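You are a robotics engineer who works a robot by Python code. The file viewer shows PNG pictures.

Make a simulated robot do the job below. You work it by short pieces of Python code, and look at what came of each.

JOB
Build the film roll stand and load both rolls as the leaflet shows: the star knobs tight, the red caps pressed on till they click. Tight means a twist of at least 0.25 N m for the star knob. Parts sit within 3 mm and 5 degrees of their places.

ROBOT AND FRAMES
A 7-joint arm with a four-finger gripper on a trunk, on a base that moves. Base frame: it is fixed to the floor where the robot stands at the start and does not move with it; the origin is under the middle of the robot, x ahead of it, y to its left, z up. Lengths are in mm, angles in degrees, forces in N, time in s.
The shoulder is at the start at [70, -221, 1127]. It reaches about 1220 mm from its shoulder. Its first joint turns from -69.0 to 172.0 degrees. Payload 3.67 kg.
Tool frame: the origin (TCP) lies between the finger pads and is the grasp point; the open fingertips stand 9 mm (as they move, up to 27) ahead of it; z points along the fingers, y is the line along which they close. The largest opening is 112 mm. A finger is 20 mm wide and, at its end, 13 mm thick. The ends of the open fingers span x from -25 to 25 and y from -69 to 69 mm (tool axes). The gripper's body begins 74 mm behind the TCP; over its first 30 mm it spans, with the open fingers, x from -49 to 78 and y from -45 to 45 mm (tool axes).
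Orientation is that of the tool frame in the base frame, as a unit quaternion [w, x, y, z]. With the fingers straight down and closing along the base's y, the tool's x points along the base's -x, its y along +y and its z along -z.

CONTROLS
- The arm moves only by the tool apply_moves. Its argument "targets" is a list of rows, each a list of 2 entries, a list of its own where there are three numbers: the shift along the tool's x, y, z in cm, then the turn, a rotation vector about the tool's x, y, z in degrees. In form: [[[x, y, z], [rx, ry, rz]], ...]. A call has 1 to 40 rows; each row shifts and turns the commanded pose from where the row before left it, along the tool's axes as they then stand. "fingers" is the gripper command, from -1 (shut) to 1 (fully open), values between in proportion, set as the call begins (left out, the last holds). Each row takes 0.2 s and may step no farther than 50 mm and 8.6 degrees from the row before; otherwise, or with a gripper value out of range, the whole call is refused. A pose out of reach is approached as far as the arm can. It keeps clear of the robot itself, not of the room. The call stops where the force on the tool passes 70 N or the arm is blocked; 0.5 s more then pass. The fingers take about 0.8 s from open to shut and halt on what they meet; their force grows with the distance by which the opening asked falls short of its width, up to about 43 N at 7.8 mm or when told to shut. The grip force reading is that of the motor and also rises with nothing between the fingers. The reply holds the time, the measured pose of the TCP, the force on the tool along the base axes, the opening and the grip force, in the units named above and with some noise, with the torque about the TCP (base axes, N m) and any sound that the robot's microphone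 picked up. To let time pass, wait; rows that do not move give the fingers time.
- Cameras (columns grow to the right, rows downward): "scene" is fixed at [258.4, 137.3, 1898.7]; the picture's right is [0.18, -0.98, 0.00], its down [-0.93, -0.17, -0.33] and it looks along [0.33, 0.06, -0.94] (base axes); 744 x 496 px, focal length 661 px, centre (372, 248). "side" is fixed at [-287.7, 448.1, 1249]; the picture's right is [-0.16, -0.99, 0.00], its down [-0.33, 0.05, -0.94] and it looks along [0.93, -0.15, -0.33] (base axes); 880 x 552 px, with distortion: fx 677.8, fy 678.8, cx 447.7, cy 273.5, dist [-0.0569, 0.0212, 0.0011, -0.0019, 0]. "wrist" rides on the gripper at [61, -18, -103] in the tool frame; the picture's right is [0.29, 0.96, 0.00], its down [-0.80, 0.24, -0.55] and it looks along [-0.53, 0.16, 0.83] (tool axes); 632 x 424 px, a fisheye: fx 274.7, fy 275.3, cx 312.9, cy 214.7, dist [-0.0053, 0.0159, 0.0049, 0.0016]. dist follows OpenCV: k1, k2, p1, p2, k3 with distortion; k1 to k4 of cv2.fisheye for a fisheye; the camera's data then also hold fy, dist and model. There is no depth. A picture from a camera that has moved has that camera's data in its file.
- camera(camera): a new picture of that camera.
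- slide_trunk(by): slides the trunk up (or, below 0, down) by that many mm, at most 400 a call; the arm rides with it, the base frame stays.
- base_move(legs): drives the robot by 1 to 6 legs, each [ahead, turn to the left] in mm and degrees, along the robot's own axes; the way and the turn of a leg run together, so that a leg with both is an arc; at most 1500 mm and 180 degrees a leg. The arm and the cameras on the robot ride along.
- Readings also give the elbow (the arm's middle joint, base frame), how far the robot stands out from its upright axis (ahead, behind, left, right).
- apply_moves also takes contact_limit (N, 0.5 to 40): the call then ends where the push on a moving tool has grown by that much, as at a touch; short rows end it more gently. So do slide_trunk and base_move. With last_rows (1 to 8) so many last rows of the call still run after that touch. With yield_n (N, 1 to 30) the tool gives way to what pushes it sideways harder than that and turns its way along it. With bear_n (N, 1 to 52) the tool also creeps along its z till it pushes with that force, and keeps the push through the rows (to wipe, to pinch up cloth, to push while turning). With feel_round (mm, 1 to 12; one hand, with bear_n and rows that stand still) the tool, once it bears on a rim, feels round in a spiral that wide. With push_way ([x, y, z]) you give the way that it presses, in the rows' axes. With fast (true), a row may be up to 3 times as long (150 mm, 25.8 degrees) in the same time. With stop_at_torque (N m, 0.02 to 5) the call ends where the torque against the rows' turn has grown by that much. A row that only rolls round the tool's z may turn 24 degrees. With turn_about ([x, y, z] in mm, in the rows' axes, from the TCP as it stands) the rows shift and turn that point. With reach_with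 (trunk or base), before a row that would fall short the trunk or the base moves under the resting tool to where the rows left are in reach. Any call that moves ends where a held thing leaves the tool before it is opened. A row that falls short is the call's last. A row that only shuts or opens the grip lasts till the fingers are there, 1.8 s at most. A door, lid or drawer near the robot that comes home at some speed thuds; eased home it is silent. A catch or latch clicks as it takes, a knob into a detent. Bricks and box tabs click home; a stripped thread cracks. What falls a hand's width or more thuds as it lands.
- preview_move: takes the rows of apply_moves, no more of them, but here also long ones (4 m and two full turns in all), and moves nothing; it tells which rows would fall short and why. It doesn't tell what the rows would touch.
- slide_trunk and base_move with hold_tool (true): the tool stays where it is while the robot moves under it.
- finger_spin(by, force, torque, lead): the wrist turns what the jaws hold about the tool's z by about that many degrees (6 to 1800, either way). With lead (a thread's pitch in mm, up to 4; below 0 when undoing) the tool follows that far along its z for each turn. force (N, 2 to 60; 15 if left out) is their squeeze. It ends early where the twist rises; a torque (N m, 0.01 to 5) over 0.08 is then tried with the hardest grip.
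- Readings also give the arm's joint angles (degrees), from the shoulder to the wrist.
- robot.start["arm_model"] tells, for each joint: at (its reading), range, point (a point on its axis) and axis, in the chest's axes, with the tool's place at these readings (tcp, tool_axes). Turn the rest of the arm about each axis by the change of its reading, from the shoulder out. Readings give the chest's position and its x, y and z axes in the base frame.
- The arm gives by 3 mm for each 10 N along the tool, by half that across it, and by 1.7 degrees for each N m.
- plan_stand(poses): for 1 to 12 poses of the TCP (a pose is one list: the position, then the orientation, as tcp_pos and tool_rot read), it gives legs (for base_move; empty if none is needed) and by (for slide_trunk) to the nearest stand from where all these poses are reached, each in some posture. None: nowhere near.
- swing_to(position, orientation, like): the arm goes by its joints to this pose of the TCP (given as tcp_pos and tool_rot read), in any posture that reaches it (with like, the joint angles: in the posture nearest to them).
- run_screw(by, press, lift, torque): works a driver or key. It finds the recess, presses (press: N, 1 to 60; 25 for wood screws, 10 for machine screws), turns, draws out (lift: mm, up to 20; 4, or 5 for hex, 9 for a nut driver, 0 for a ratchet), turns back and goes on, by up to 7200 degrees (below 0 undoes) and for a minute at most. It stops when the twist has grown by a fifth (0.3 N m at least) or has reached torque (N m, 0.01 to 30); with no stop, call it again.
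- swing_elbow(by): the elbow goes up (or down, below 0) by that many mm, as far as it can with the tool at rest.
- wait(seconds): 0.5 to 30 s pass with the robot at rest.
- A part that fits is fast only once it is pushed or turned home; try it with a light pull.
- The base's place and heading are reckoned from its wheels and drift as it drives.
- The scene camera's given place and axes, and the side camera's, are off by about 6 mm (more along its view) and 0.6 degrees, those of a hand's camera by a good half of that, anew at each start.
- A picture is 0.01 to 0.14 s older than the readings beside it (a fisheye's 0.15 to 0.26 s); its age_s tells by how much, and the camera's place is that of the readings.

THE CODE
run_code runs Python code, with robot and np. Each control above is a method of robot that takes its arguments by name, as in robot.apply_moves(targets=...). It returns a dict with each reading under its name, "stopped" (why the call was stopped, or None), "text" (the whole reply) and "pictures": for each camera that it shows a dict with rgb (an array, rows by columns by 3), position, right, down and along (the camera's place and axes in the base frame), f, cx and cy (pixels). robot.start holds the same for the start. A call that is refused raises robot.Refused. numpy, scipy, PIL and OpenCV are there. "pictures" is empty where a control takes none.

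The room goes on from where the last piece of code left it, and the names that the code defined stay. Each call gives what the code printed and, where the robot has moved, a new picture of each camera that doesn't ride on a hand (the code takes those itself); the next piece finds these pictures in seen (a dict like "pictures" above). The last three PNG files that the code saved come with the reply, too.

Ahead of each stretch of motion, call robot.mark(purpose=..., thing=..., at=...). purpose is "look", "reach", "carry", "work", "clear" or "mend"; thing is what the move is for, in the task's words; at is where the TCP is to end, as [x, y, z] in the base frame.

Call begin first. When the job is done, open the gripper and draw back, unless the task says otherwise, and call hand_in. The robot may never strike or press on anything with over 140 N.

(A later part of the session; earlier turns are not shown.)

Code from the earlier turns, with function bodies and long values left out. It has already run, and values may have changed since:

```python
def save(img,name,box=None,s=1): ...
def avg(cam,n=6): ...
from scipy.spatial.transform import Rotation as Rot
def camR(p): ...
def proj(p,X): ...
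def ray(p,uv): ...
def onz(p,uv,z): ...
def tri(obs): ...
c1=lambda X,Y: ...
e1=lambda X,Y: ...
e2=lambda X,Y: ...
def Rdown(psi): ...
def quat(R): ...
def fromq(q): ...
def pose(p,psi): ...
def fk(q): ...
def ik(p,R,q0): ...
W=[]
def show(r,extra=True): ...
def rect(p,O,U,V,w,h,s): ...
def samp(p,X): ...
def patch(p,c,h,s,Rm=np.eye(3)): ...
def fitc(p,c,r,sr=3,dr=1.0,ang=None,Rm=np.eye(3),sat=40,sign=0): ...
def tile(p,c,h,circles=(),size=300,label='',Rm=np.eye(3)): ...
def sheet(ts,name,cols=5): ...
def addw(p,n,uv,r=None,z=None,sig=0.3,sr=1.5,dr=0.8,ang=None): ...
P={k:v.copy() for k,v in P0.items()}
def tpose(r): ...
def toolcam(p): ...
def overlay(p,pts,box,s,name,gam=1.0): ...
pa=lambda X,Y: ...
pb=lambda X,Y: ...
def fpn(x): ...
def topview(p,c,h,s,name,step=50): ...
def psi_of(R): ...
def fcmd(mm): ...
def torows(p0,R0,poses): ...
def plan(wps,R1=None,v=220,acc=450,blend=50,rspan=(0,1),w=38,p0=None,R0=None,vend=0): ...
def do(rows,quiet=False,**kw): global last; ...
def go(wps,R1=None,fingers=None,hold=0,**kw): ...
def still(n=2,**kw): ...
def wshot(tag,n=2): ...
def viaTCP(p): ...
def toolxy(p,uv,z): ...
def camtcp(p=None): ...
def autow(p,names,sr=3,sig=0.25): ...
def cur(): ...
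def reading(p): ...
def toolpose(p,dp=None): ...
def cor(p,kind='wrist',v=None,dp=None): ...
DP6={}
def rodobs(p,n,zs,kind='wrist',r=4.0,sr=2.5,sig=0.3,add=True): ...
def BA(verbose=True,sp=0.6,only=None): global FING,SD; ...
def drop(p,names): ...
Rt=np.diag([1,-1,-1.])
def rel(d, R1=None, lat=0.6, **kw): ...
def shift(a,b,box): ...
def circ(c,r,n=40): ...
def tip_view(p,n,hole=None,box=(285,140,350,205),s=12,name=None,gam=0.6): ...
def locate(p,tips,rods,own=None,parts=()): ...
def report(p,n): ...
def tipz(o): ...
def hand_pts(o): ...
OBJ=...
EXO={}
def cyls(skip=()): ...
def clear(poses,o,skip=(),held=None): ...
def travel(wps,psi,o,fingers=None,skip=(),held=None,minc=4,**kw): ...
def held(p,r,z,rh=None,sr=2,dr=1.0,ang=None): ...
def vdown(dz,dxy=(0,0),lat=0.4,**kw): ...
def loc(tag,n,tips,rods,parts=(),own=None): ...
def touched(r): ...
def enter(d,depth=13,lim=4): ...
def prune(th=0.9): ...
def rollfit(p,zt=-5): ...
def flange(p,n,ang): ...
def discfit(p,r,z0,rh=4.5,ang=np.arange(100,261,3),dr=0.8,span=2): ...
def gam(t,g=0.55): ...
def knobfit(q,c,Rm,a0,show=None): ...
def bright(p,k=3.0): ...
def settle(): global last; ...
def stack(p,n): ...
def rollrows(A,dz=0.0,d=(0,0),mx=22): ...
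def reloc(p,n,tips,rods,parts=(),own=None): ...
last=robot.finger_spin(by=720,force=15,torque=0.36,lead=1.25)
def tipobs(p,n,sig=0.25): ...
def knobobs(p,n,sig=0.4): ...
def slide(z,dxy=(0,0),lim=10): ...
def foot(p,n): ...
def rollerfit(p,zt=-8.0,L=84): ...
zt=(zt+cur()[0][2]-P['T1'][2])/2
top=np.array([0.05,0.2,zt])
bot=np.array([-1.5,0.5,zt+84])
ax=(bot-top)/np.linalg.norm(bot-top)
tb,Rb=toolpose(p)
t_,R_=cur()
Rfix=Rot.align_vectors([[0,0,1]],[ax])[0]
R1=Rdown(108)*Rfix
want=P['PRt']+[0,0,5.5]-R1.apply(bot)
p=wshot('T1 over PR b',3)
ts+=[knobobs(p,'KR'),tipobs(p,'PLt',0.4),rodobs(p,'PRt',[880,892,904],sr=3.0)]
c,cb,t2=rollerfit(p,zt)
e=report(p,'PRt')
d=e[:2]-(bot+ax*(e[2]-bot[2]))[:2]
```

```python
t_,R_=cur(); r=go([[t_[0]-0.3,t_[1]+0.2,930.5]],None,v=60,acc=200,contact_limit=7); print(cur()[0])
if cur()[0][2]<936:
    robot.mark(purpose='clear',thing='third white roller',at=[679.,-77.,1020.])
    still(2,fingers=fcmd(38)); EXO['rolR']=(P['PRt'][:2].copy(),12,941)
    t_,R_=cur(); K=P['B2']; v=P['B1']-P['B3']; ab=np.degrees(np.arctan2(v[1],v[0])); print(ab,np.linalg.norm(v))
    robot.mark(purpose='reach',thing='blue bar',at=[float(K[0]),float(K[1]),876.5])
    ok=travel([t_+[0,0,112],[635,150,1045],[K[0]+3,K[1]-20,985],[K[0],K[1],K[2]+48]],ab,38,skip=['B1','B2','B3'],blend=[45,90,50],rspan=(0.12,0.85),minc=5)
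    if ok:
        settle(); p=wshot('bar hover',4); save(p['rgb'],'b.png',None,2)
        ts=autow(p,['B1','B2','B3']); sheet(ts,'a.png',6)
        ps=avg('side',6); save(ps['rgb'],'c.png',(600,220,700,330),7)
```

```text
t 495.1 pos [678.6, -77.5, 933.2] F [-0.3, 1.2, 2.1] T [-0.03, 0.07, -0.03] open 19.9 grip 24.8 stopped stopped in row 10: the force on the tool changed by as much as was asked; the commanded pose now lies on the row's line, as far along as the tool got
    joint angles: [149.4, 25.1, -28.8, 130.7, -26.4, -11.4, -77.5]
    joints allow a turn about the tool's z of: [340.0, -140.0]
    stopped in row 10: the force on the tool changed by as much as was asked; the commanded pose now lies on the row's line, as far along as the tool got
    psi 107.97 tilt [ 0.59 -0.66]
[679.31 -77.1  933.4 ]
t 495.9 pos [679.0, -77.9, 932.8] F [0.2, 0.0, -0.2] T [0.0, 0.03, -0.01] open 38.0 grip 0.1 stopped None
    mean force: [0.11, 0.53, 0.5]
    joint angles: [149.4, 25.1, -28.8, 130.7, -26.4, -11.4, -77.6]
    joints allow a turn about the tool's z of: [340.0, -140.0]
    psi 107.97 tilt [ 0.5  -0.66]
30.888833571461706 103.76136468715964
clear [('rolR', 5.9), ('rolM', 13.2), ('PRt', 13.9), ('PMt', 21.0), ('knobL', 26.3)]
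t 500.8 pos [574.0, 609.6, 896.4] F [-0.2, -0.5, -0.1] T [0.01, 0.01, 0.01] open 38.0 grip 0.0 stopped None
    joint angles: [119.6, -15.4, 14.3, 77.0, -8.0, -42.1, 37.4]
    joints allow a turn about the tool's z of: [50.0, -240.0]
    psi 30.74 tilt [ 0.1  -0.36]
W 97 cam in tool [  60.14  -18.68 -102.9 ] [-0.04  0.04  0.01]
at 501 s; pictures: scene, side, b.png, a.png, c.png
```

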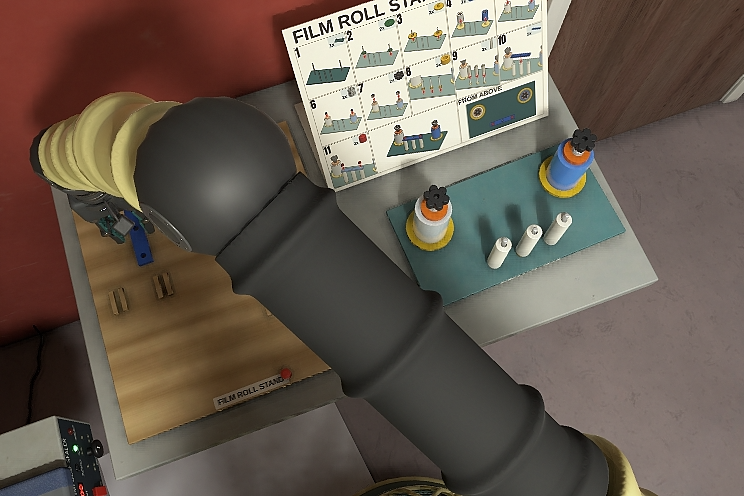

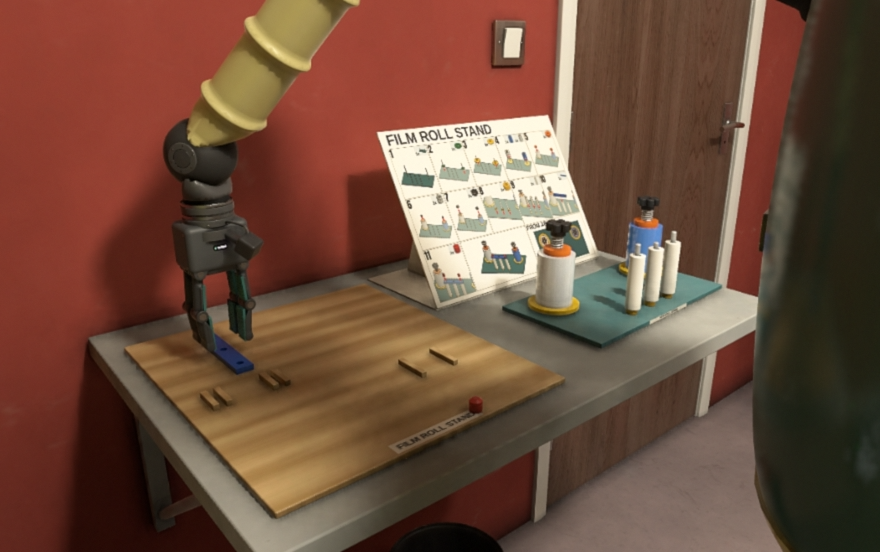

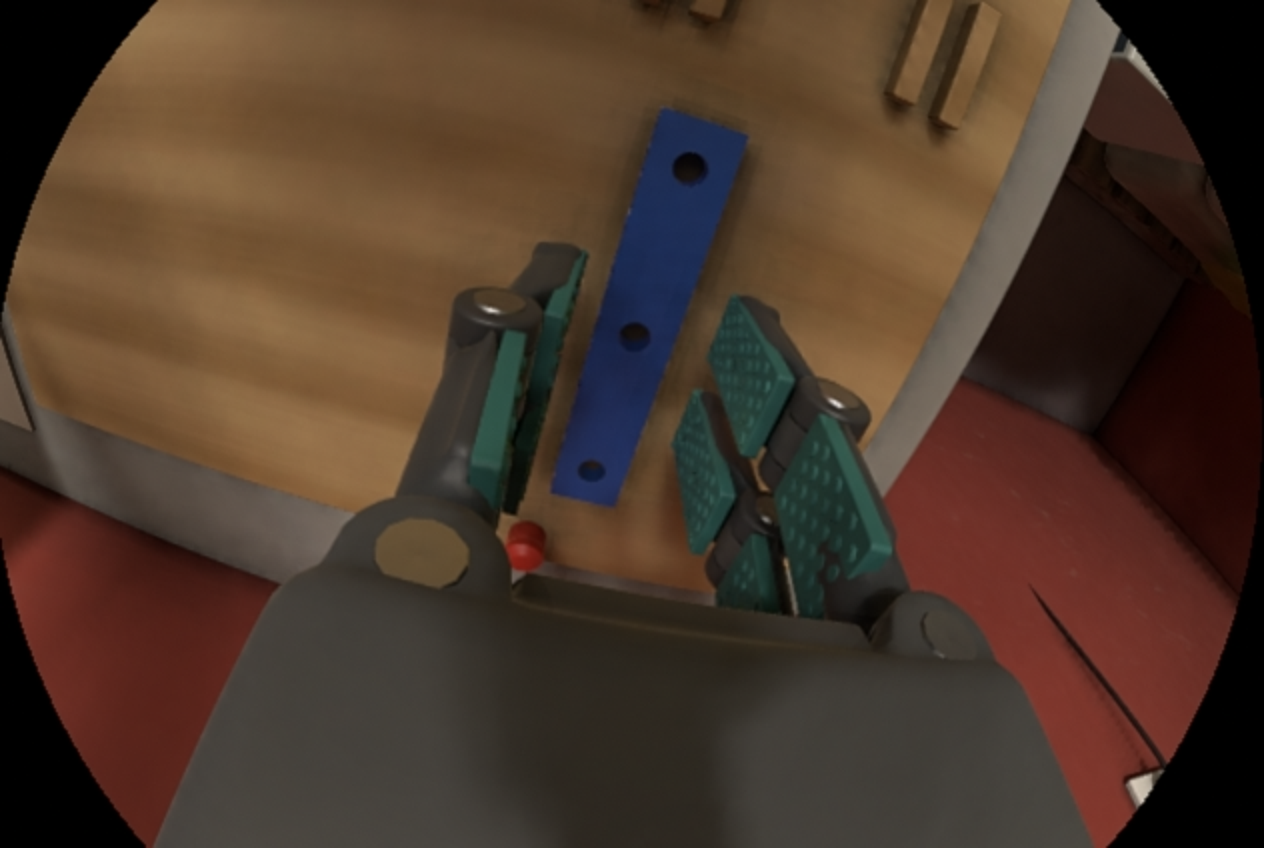

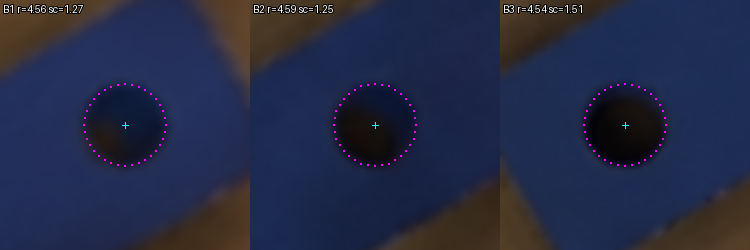

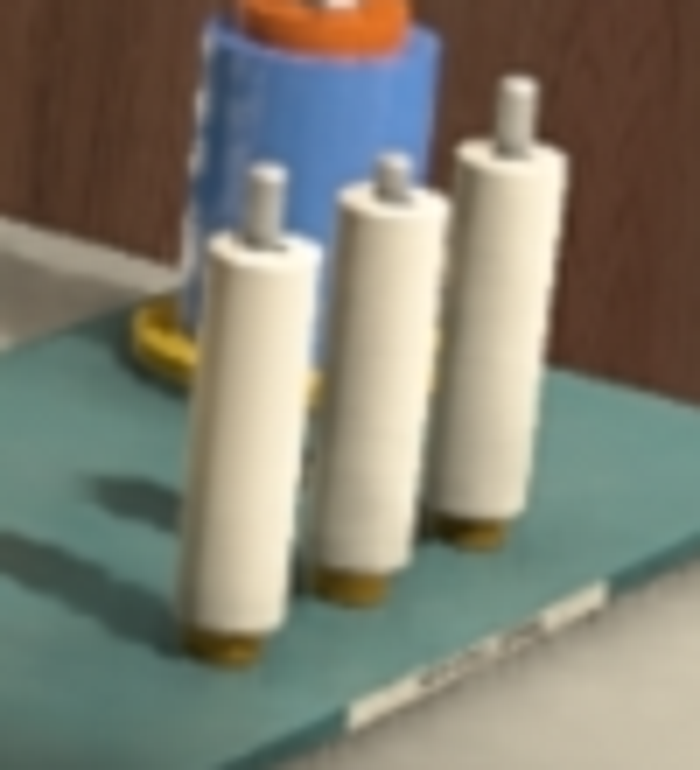

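```python
print(last['text']); BA(False,sp=1.0); E=[report(p,n) for n in ('B1','B2','B3')]; print(DP6[id(p)]); print([P[n] for n in ('B1','B2','B3')],K)
q=cor(p,'tool')
for z in (41,43,45,47):
    C=[fitc(q,np.r_[q['position'][:2]+(x[:2]-q['position'][:2])*(z-q['position'][2])/(x[2]-q['position'][2]),z],4.55,sr=2,dr=0.2,Rm=Rt) for x in E]
    print(z,[np.round(c[0][:2],2).tolist() for c in C],np.linalg.norm(C[0][0]-C[2][0]))
print(np.linalg.norm(P['PLt']-P['PRt']))
```

```text
time: 501.3
tcp_pos: [573.9, 609.6, 896.5]
tool_rot: [0.0, -0.265, 0.964, -0.003]
ft_force: [0.6, 0.3, 0.0]
mean force: [0.05, 0.22, 0.24]
ft_torque: [0.01, 0.0, -0.02]
opening: 38.0
grip_force: 0.0
joint angles: [119.6, -15.4, 14.3, 77.1, -8.0, -42.0, 37.3]
elbow: [439.4, 292.0, 1452.5]
trunk travel left (down, up): [-685.0, 155.0]
robot x, y, heading: [-0.0, 1.1, 41.8]
stands out: [904.0, 280.0, 300.0, 304.0]
chest position: [-0.2, -0.2, 1236.3]
chest axes: [[0.745, 0.6671, -0.0002], [-0.6671, 0.745, 0.0001], [0.0002, 0.0, 1.0]]
chi2/n 0.52 wrist [-2.18  1.04 -3.76 -0.04  0.14 -0.41] sd [0.12 0.26 0.44 0.02 0.03 0.03] cam in tool [  61.53  -20.44 -107.2 ]
B1 in tool [-53.15   1.02  42.12] tool [574.39 609.33 896.42] tilt [ 0.12 -0.34]
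B2 in tool [-1.26  0.92 42.16] tool [574.39 609.33 896.42] tilt [ 0.12 -0.34]
B3 in tool [50.62  0.77 42.3 ] tool [574.39 609.33 896.42] tilt [ 0.12 -0.34]
[-0.11 -0.19  0.2  -0.    0.    0.  ]
[array([619.63, 637.13, 854.23]), array([575.08, 610.52, 854.25]), array([530.58, 583.86, 854.18])] [575.08 610.54 854.26]
41 [[-52.28, 0.88], [-0.75, 0.73], [50.69, 0.58]] 102.96912951456909
43 [[-53.81, 1.16], [-1.59, 1.02], [50.55, 0.87]] 104.35712560343295
45 [[-55.35, 1.45], [-2.43, 1.31], [50.39, 1.16]] 105.74756416680759
47 [[-56.9, 1.74], [-3.27, 1.59], [50.26, 1.44]] 107.15459583020235
103.47299447698306
at 501 s; pictures: none, as the robot has not moved
```

```python
e=E[1]; v=P['B1']-P['B3']; ab=np.degrees(np.arctan2(v[1],v[0]))
t_,R_=cur(); tb,Rb=toolpose(p); d=P['B2']+[0,0,22.6]-tb
go([t_+[d[0],d[1],d[2]*0.6],t_+d],ab,blend=5,v=60,acc=200,rspan=(0,0.7)); print(cur()[0])
still(2,fingers=fcmd(15)); settle(); p=wshot('bar held',4); save(p['rgb'],'b.png',None,2); show(last)
def barfit(p,z):
    q=bright(cor(p,'tool'),1.5); C=[fitc(q,[x,0,z],4.55,sr=2.5,dr=0.2,Rm=Rt) for x in (-51.75,0,51.75)]
    print(z,[(np.round(c[0][:2],2).tolist(),round(c[1],2),round(c[2],2)) for c in C],np.linalg.norm(C[0][0]-C[2][0]))
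    return np.array([c[0] for c in C]),[gam(tile(q,c[0],16,[(c[0],c[1])],250,Rm=Rt),0.7) for c in C]
for z in (21.5,22.5,23.5): H,ts=barfit(p,z)
sheet(ts,'a.png',6)
```

```text
t 502.8 pos [574.7, 611.7, 879.4] F [0.1, -0.3, -0.2] T [0.02, -0.02, 0.0] open 38.0 grip 0.0 stopped None
    joint angles: [118.1, -15.4, 14.0, 76.5, -8.0, -40.7, 37.2]
    joints allow a turn about the tool's z of: [50.0, -240.0]
    psi 30.75 tilt [0.06 0.12]
[575.19 611.21 878.85]
t 504.0 pos [575.0, 611.8, 879.1] F [0.4, -0.3, -0.4] T [0.0, 0.0, -0.02] open 23.8 grip 36.9 stopped None
    mean force: [0.1, -0.05, 0.0]
    joint angles: [118.0, -15.4, 14.0, 76.5, -8.0, -40.8, 37.2]
    joints allow a turn about the tool's z of: [50.0, -240.0]
    psi 30.75 tilt [-0.02  0.1 ]
W 98 cam in tool [  60.79  -19.35 -102.37] [-0.03  0.01  0.01]
t 504.5 pos [575.0, 611.8, 879.1] F [-0.6, 0.0, 0.3] T [-0.02, -0.02, 0.05] open 23.8 grip 36.4 stopped None
    mean force: [-0.05, 0.22, 0.22]
    joint angles: [118.0, -15.4, 14.0, 76.5, -8.0, -40.8, 37.2]
21.5 [([-49.02, -0.58], 4.35, 1.42), ([1.75, -0.36], 4.53, 1.03), ([52.55, -0.12], 4.53, 1.73)] 101.56501283759106
22.5 [([-49.89, -0.43], 4.39, 1.42), ([1.29, -0.2], 4.57, 1.03), ([52.48, 0.05], 4.56, 1.73)] 102.36382410348769
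23.5 [([-50.75, -0.27], 4.42, 1.42), ([0.81, -0.05], 4.6, 1.02), ([52.4, 0.19], 4.59, 1.73)] 103.1464515900283
at 505 s; pictures: scene, side, b.png, a.png
```

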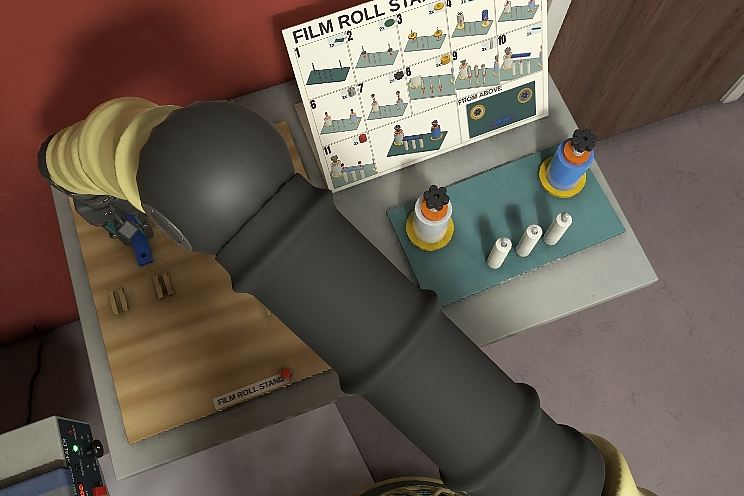

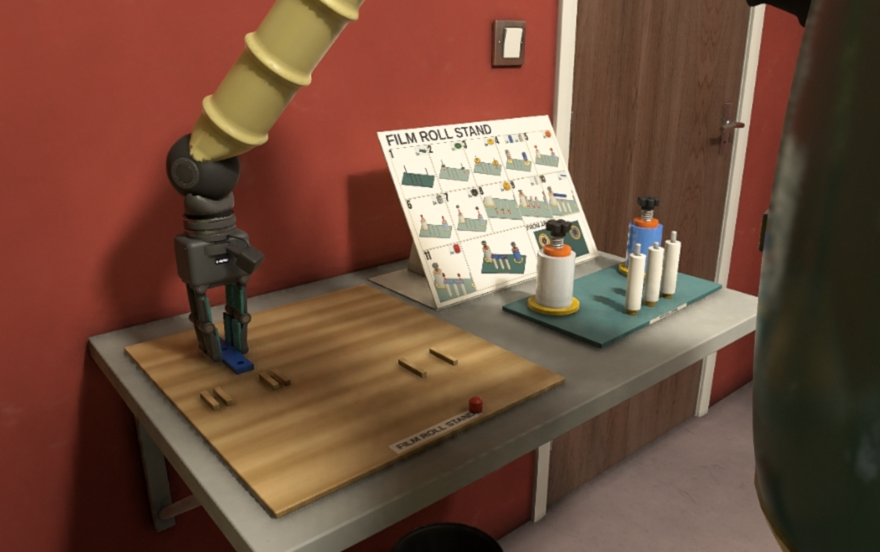

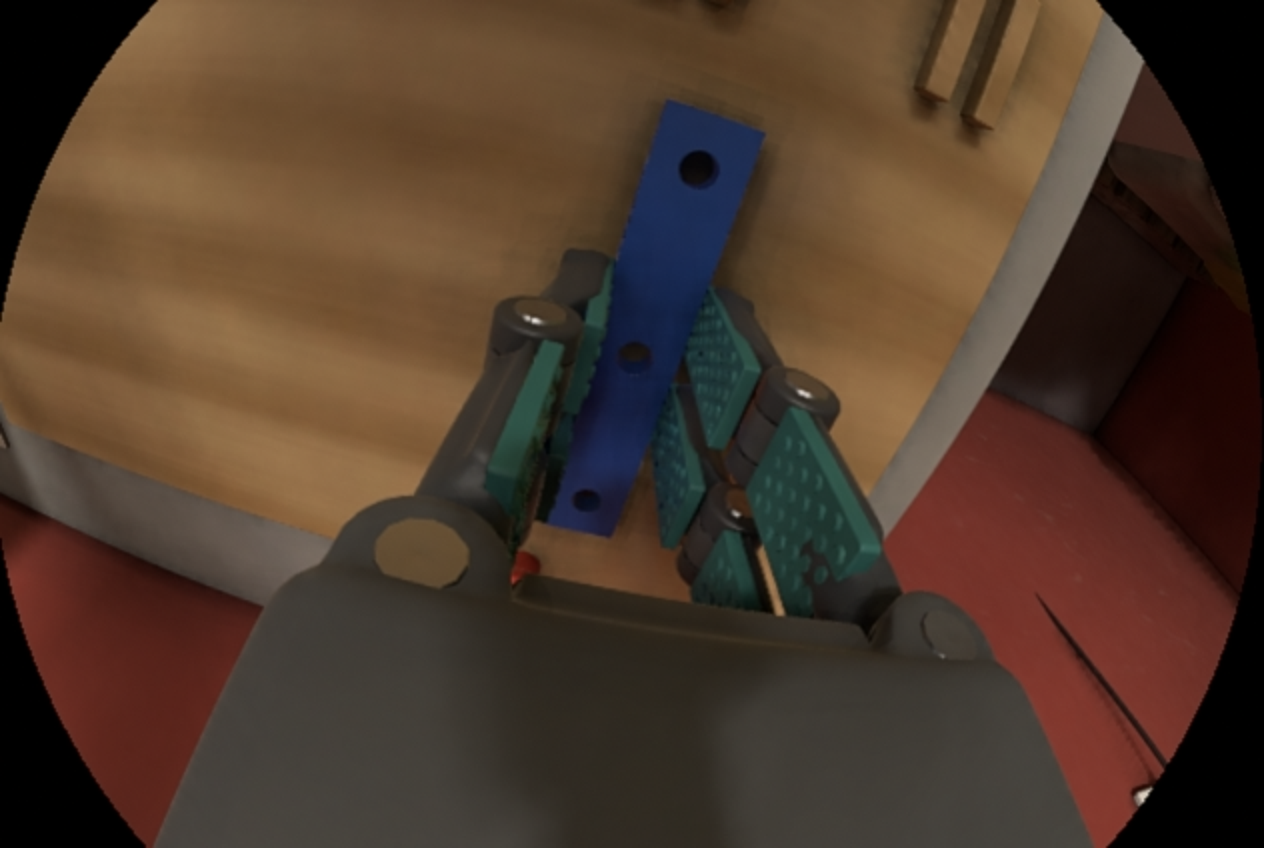

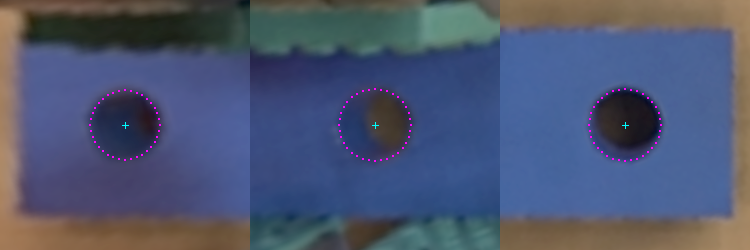

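```python
ZB=24.2; H,ts=barfit(p,ZB); hc=H.mean(0); ang=np.degrees(np.arctan2(H[2,1]-H[0,1],H[2,0]-H[0,0]))
v=P['PLt']-P['PRt']; psi=np.degrees(np.arctan2(v[1],v[0]))+ang; print(hc,ang,psi)
for n in ('B1','B2','B3'): OBJ.pop(n)
t_,R_=cur(); S=(P['PLt']+P['PRt']+P['PMt'])/3
robot.mark(purpose='carry',thing='blue bar',at=[float(S[0]),float(S[1]),973.])
tgt=np.array([S[0],S[1],1012.])-Rdown(psi).apply([hc[0],hc[1],0])
ok=travel([t_+[0,0,85],[600,250,1052],[tgt[0],tgt[1],1054],tgt],psi,24,held=(66,33),blend=[55,70,24],rspan=(0.1,0.8),minc=10,v=200,acc=350)
if ok:
    settle(); p=wshot('bar over pins',4)
    overlay(cor(p),np.array([P[n] for n in ['KL','KR','PLt','PMt','PRt']]),(0,0,632,424),2,'b.png')
    H,ts=barfit(p,ZB); sheet(ts,'a.png',6)
```

```text
24.2 [([-51.35, -0.17], 4.44, 1.41), ([0.49, 0.07], 4.63, 1.02), ([52.36, 0.3], 4.62, 1.73)] 103.70899600851857
[ 0.5   0.07 24.2 ] 0.26277040379851774 123.19576406177475
clear [('PRt', 22.3), ('PLt', 22.7), ('R1', 25.3), ('PMt', 27.6), ('knobL', 31.4)]
t 509.8 pos [652.6, -33.8, 1013.7] F [0.0, -0.6, -0.4] T [0.01, 0.01, 0.01] open 23.8 grip 36.6 stopped None
    joint angles: [164.9, 32.9, -20.7, 133.9, -54.2, -29.8, -62.0]
    joints allow a turn about the tool's z of: [350.0, -120.0]
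    psi 123.2 tilt [-0.14 -0.26]
W 99 cam in tool [  59.92  -18.69 -101.63] [-0.11  0.05 -0.18]
24.2 [([-51.05, -0.09], 4.48, 1.7), ([0.6, -0.05], 4.96, 1.52), ([52.75, -0.55], 4.38, 1.73)] 103.79745864965594
at 510 s; pictures: scene, side, b.png, a.png
```

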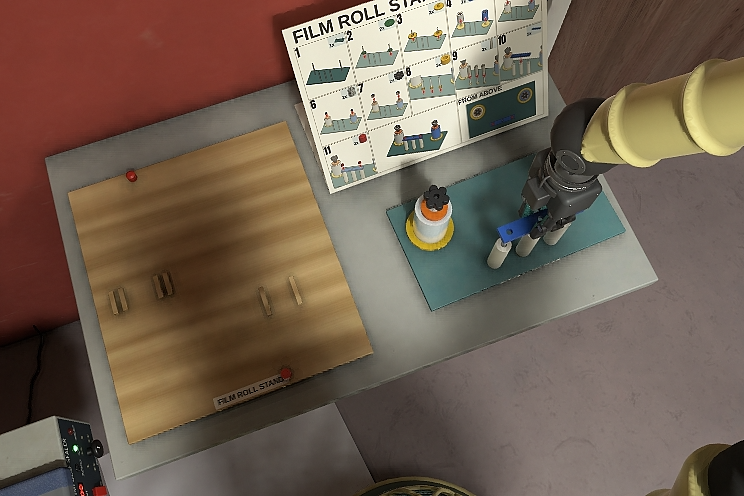

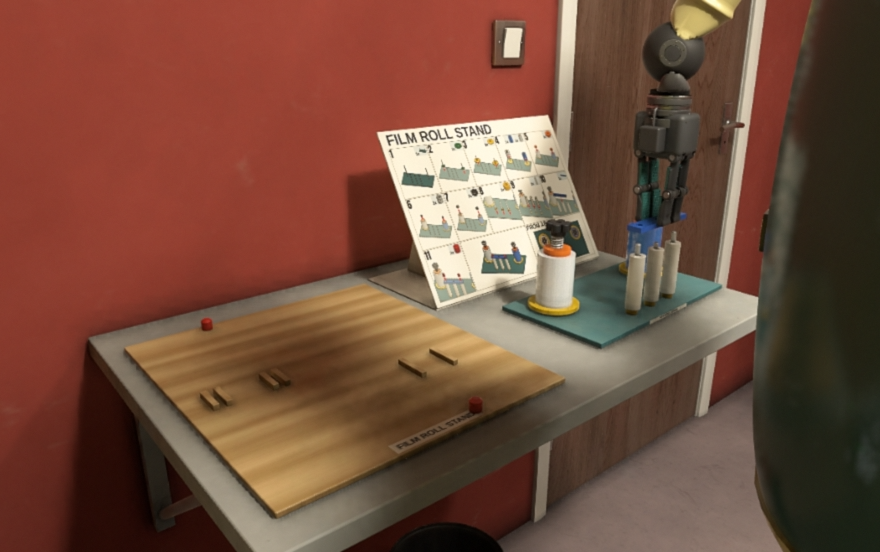

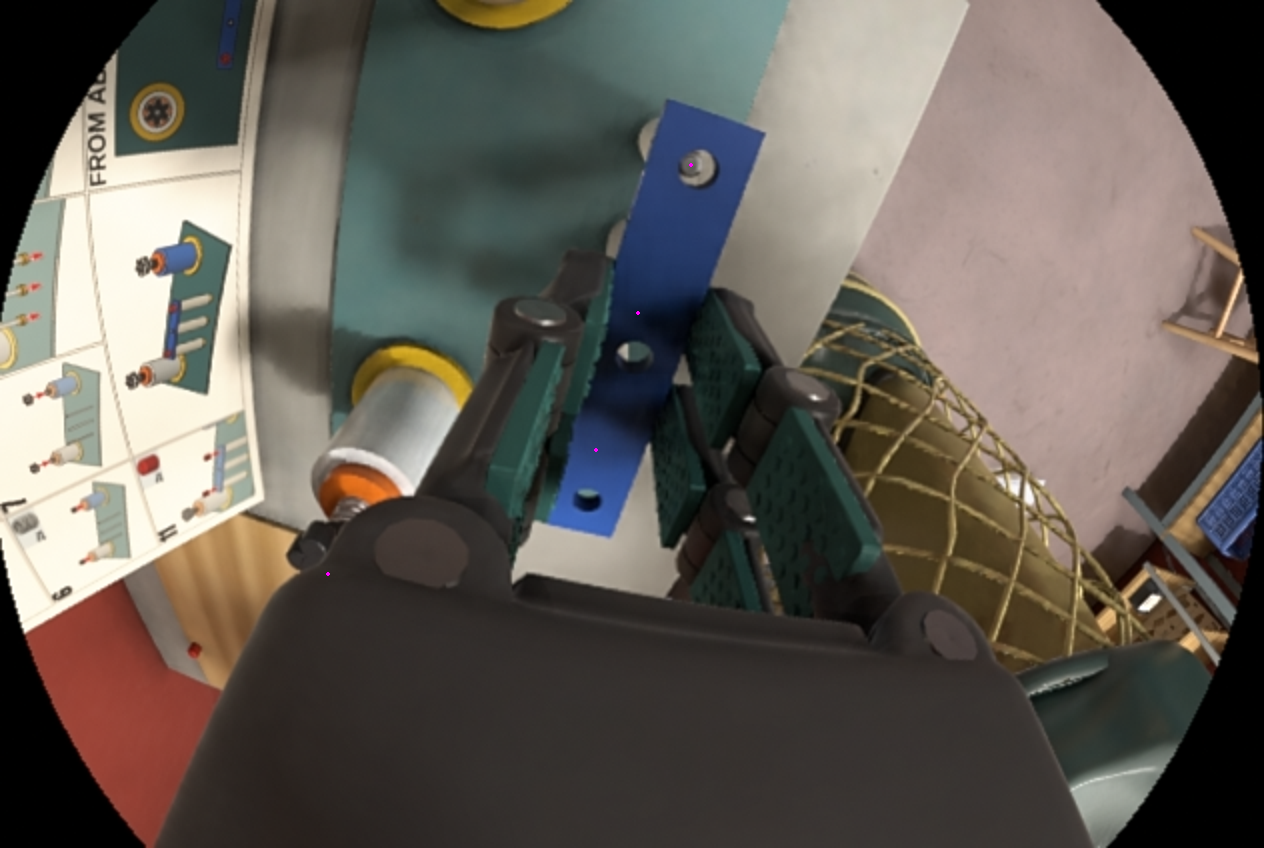

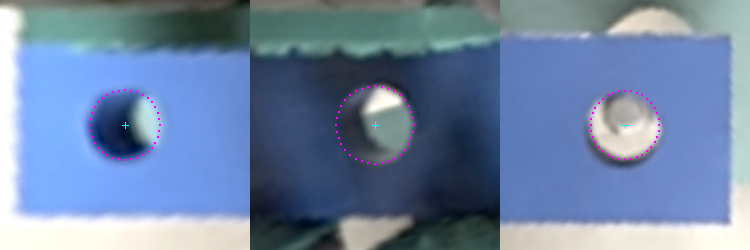

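```python
H0=np.array([[-51.35,-0.17,ZB],[0.49,0.07,ZB],[52.36,0.3,ZB]])
def flat(p,n,sig=0.3,r=2.6):
    q=cor(p); c,rr,sc=fitc(q,P[n]+[0,0,0.8],r,sr=1.8,dr=0.1); addw(p,n,proj(q,c-[0,0,0.8])[0],sig=sig)
    return tile(q,c,10,[(c,rr)],400,f'{n} r={rr:.2f} sc={sc:.2f}',Rm=toolpose(p)[1]@Rt)
ts=[flat(p,'PRt')]; q=cor(W[92]); c,rr,sc=fitc(q,P['PRt']+[0,0,0.8],2.6,sr=1,dr=0.1); print(c-P['PRt']); ts.append(tile(q,c,10,[(c,rr)],400,f'ref r={rr:.2f}',Rm=toolpose(W[92])[1]@Rt)); sheet(ts,'a.png',3)
BA(False,sp=1.0); E=[report(p,n) for n in ('PLt','PMt','PRt')]; print(DP6[id(p)]); print([(x-h)[:2] for x,h in zip(E,H0)])
```

```text
[-0.22 -0.42  0.8 ]
chi2/n 0.52 wrist [-2.18  1.04 -3.75 -0.04  0.14 -0.41] sd [0.12 0.26 0.44 0.02 0.03 0.03] cam in tool [  61.53  -20.44 -107.2 ]
PLt in tool [-53.39   1.1   53.97] tool [ 652.55  -34.02 1013.1 ] tilt [-0.13 -0.26]
PMt in tool [-1.73  1.35 61.66] tool [ 652.55  -34.02 1013.1 ] tilt [-0.13 -0.26]
PRt in tool [50.08  1.57 54.32] tool [ 652.55  -34.02 1013.1 ] tilt [-0.13 -0.26]
[-0.06 -1.12  0.03 -0.01  0.   -0.  ]
[array([-2.04,  1.27]), array([-2.22,  1.28]), array([-2.28,  1.27])]
at 510 s; pictures: a.png
```

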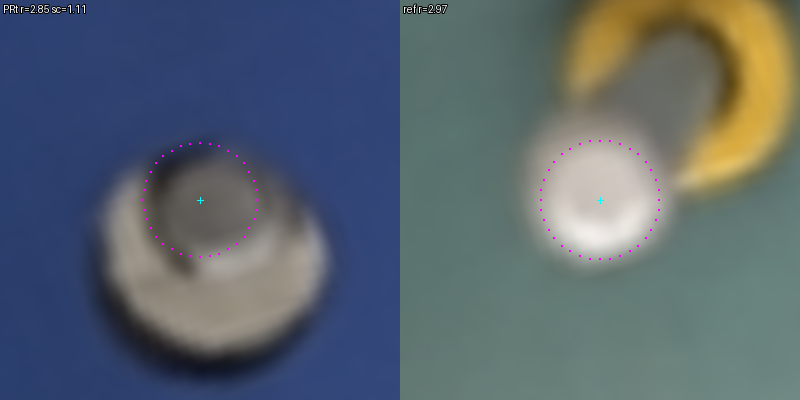

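```python
drop(p,['PRt'])
vdown(16.8,(-1.55,1.5),v=50,acc=150); settle()
p=wshot('bar over pins b',5); q=cor(p,'tool'); print(cur()[0])
zt=toolpose(p)[0][2]-P['PRt'][2]-0.5; print(zt)
a=tile(q,np.array([52.36,0.3,zt]),10,[(np.array([52.36,0.3,zt]),4),(np.array([52.36,0.3,zt]),2.5)],600,Rm=Rt); b=tile(q,np.array([52.36,0.3,ZB]),10,[(H0[2],4.6)],600,Rm=Rt); sheet([a,b],'a.png',2)
E=[report(p,n) for n in ('PLt','PMt','PRt')]; print([(x-h)[:2] for x,h in zip(E,H0)])
```

```text
t 511.3 pos [649.6, -33.0, 996.8] F [-0.4, 0.2, -1.2] T [0.0, 0.02, 0.05] open 23.8 grip 36.4 stopped None
    joint angles: [162.4, 32.4, -20.7, 134.1, -55.4, -27.2, -60.7]
    joints allow a turn about the tool's z of: [350.0, -120.0]
    psi 123.16 tilt [-0.15 -0.35]
W 100 cam in tool [  60.22  -19.65 -103.53] [-0.08 -0.04 -0.03]
[650.57 -32.4  996.38]
36.9698764353077
PLt in tool [-50.93   0.42  37.22] tool [650.57 -32.4  996.38] tilt [-0.12 -0.3 ]
PMt in tool [ 0.72  0.64 44.94] tool [650.57 -32.4  996.38] tilt [-0.12 -0.3 ]
PRt in tool [52.53  0.84 37.64] tool [650.57 -32.4  996.38] tilt [-0.12 -0.3 ]
[array([0.42, 0.59]), array([0.23, 0.57]), array([0.17, 0.54])]
at 512 s; pictures: scene, side, a.png
```

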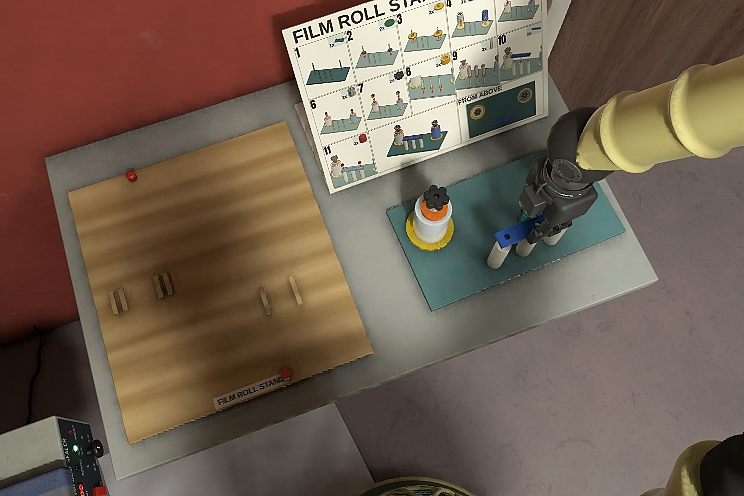

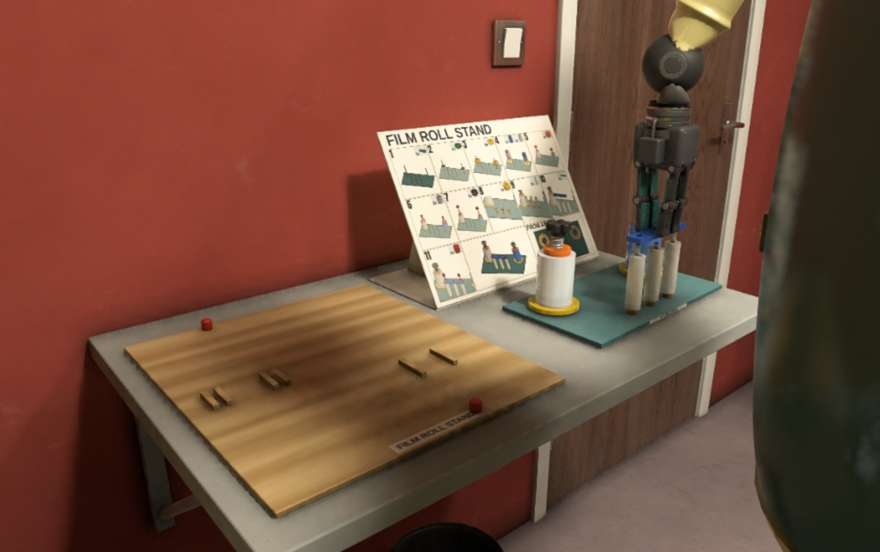

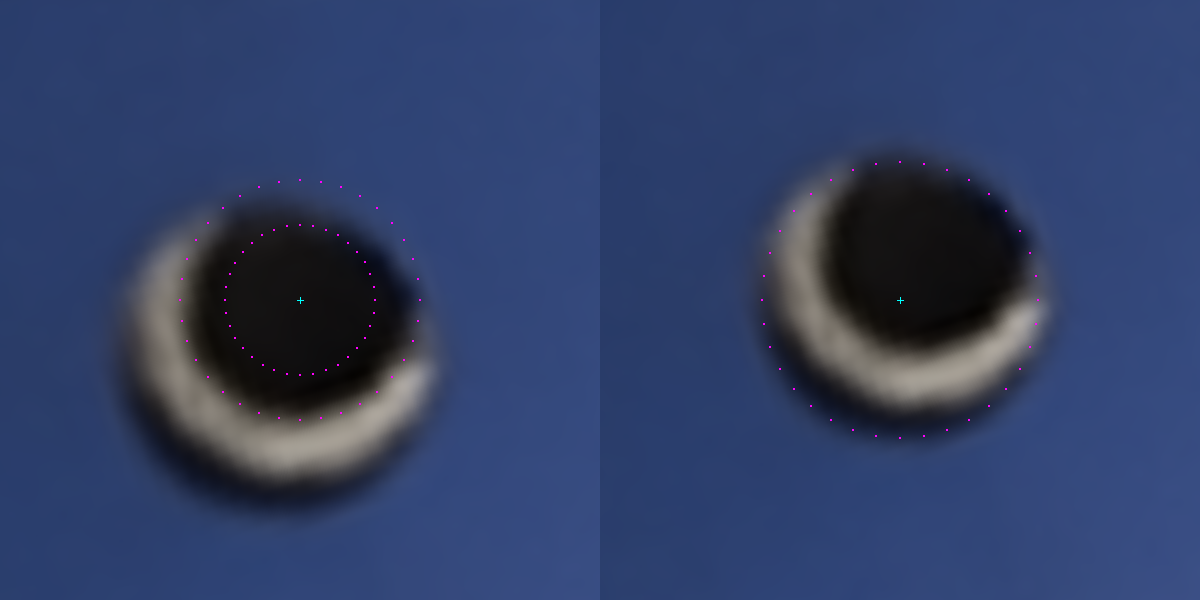

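```python
t_,R_=cur(); dn=R_.inv().apply([0,0,-1.])
rows=[[(dn*0.12+[0.01,0.005,0]).tolist(),[0,0,0]]]+[[(dn*a).tolist(),[0,0,0]] for a in (0.15,0.15,0.15,0.25,0.3,0.25,0.25,0.3,0.3,0.2,0.15,0.1)]
r=do(rows,contact_limit=4); print(cur()[0])
ps=avg('side',6); save(ps['rgb'],'c.png',(600,200,700,310),7)
```

```text
t 514.7 pos [650.4, -33.2, 974.1] F [-0.7, -0.5, 1.7] T [0.1, 0.01, -0.07] open 23.8 grip 36.4 stopped stopped in row 12: the force on the tool changed by as much as was asked; the commanded pose now lies on the row's line, as far along as the tool got
    joint angles: [158.8, 31.9, -20.7, 133.8, -56.8, -23.7, -59.3]
    joints allow a turn about the tool's z of: [350.0, -130.0]
    stopped in row 12: the force on the tool changed by as much as was asked; the commanded pose now lies on the row's line, as far along as the tool got
    psi 123.02 tilt [-0.27 -0.17]
[650.98 -33.02 974.27]
at 515 s; pictures: scene, side, c.png
```

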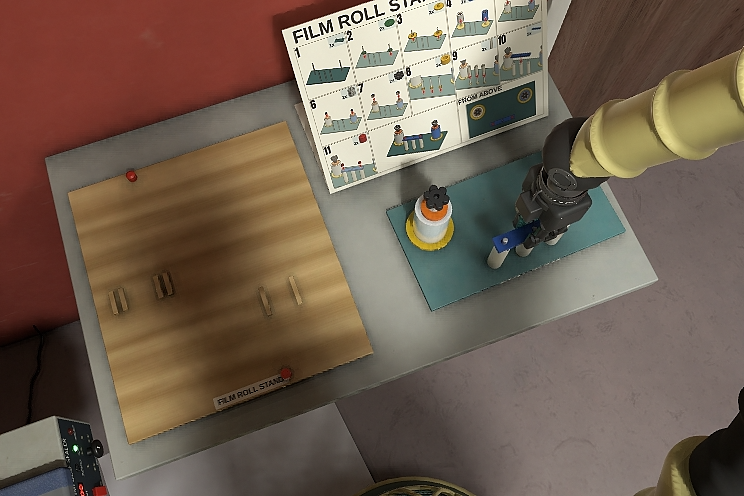

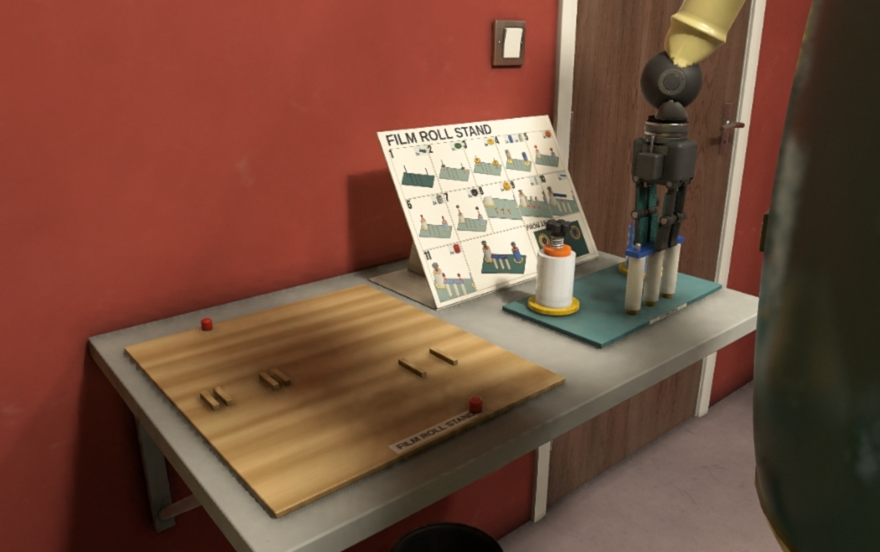

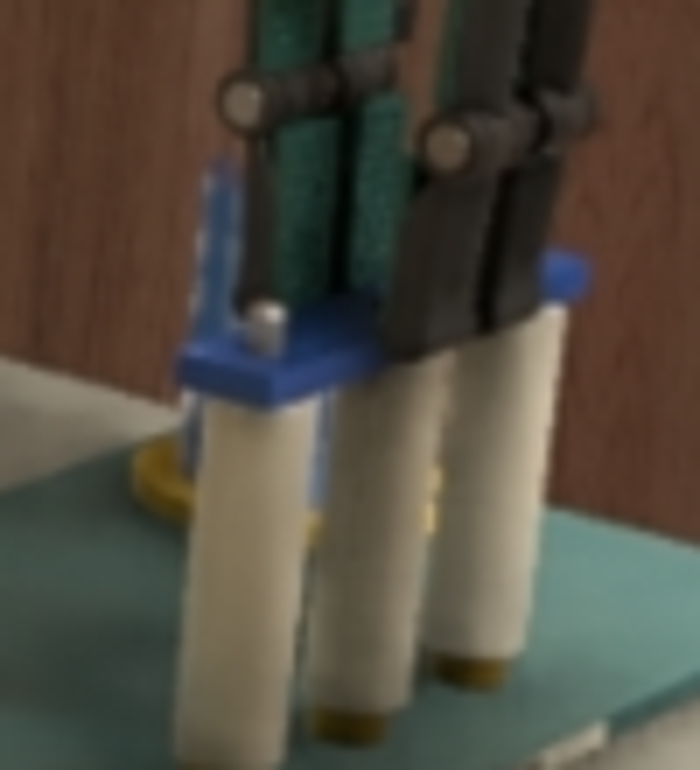

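```python
robot.mark(purpose='clear',thing='blue bar',at=[650.,-34.,1020.])
still(2,fingers=fcmd(34)); settle()
p=wshot('bar released',4); save(p['rgb'],'a.png',(200,30,420,300),4)
for k,n in enumerate(np.linspace(-1.1,1.1,7)): EXO['bar%d'%k]=((P['PMt']+n*(P['PLt']-P['PMt']))[:2].copy(),12,950)
t_,R_=cur(); K=P['R2']
robot.mark(purpose='reach',thing='first red cap',at=[float(K[0]),float(K[1]),878.])
ok=travel([t_+[0,0,62],[530,110,1030],[K[0]+10,K[1]-13,965],[K[0],K[1],K[2]+48]],120,34,skip=['R2'],blend=[30,80,40],rspan=(0.12,0.85),minc=3.5)
if ok:
    settle(); p=wshot('R2 hover',4); save(p['rgb'],'b.png',None,2)
    ps=avg('side',6); save(ps['rgb'],'c.png',(600,210,700,320),7)
```

```text
t 515.5 pos [650.0, -33.2, 974.3] F [-0.3, 0.3, 0.1] T [0.02, -0.01, -0.01] open 34.2 grip 0.0 stopped None
    mean force: [-0.01, -0.26, 0.2]
    joint angles: [158.9, 32.1, -20.7, 133.8, -57.0, -23.8, -59.7]
    joints allow a turn about the tool's z of: [350.0, -130.0]
    psi 123.53 tilt [-0.21 -0.07]
W 101 cam in tool [  61.36  -20.42 -103.48] [-0.07  0.13 -0.13]
clear [('bar2', 3.4), ('bar3', 3.6), ('bar4', 3.8), ('bar5', 7.6), ('bar1', 7.6)]
NOT MOVED every row is in reach
at 516 s; pictures: scene, side, a.png
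```

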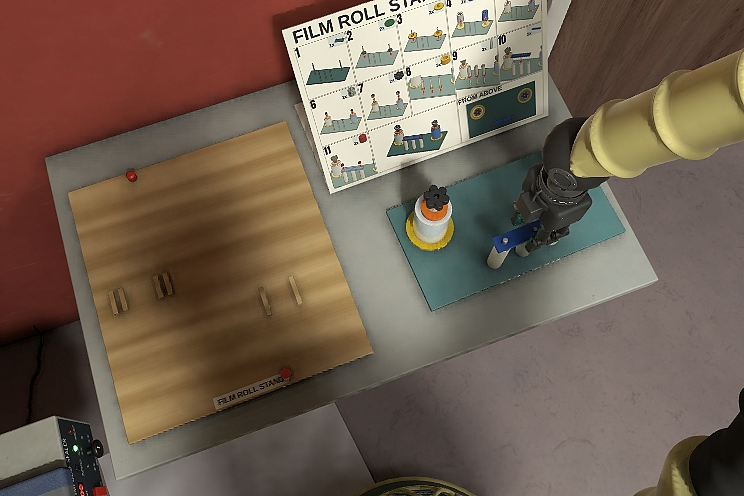

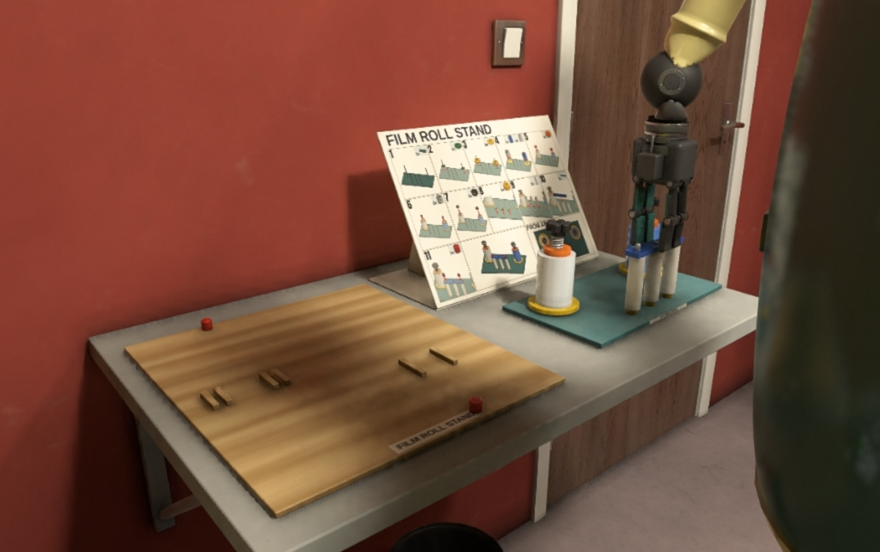

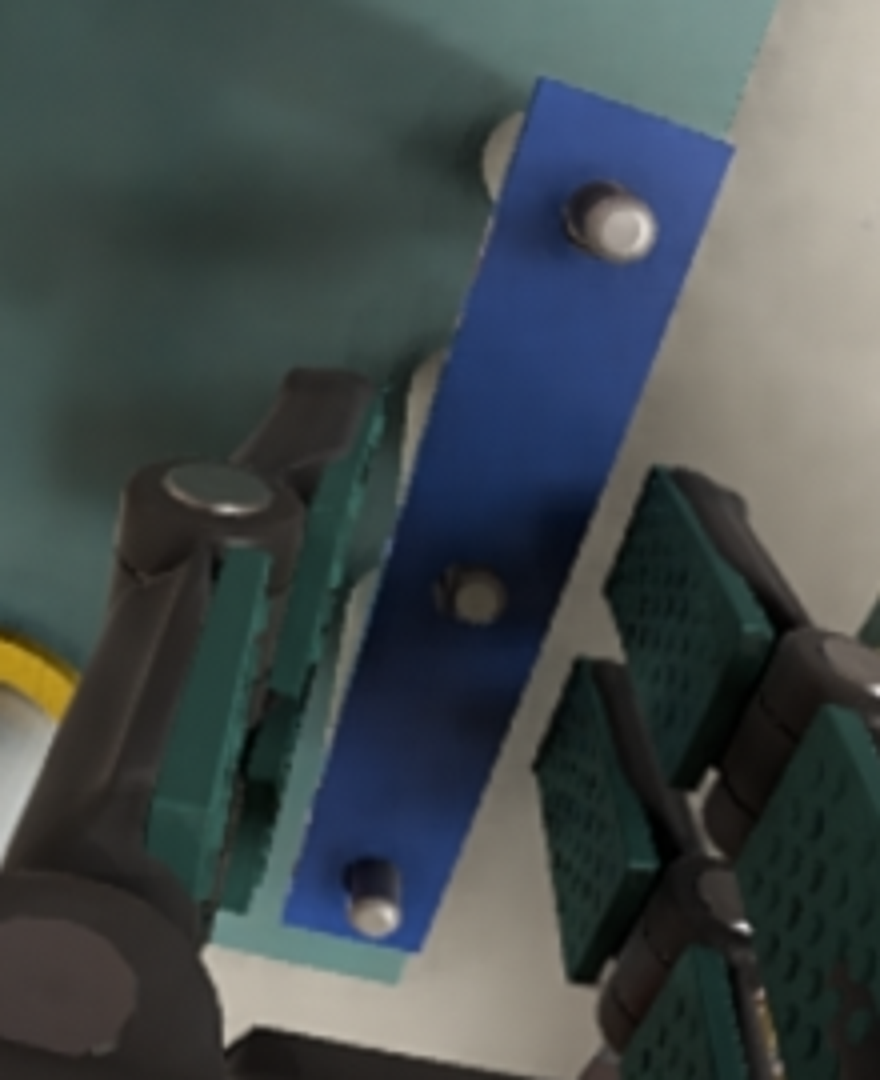

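```python
ts=[tipobs(p,'PRt'),tipobs(p,'PMt',0.4),tipobs(p,'PLt',0.4)]
ok=travel([t_+[0,0,62],[530,110,1030],[K[0]+10,K[1]-13,965],[K[0],K[1],K[2]+48]],120,34,skip=['R2'],blend=[30,80,40],rspan=(0.12,0.85),minc=3)
if ok:
    settle(); p=wshot('R2 hover',4); save(p['rgb'],'b.png',None,2)
    ps=avg('side',6); save(ps['rgb'],'c.png',(600,210,700,320),7)
    q=cor(p); c,rr,sc=fitc(q,P['R2']-[0,0,2],8,sr=3,dr=0.5); print(c,rr,sc); ts.append(gam(tile(q,c,14,[(c,rr)],500,Rm=toolpose(p)[1]@Rt),0.7).resize((250,250)))
    sheet(ts,'a.png',4)
```

```text
clear [('bar2', 3.4), ('bar3', 3.6), ('bar4', 3.8), ('bar5', 7.6), ('bar1', 7.6)]
t 519.5 pos [380.6, 305.1, 908.6] F [-0.7, -0.2, -0.2] T [-0.05, -0.03, 0.01] open 34.2 grip 0.0 stopped None
    joint angles: [140.4, -13.3, 20.9, 132.2, -30.6, -7.6, -23.2]
    joints allow a turn about the tool's z of: [30.0, -190.0]
    psi 119.72 tilt [ 0.33 -0.14]
W 102 cam in tool [  61.98  -19.93 -102.27] [-0.1  -0.08 -0.04]
[381.56 307.03 857.65] 8.0 0.9461352073884748
at 520 s; pictures: scene, side, b.png, c.png, a.png
```

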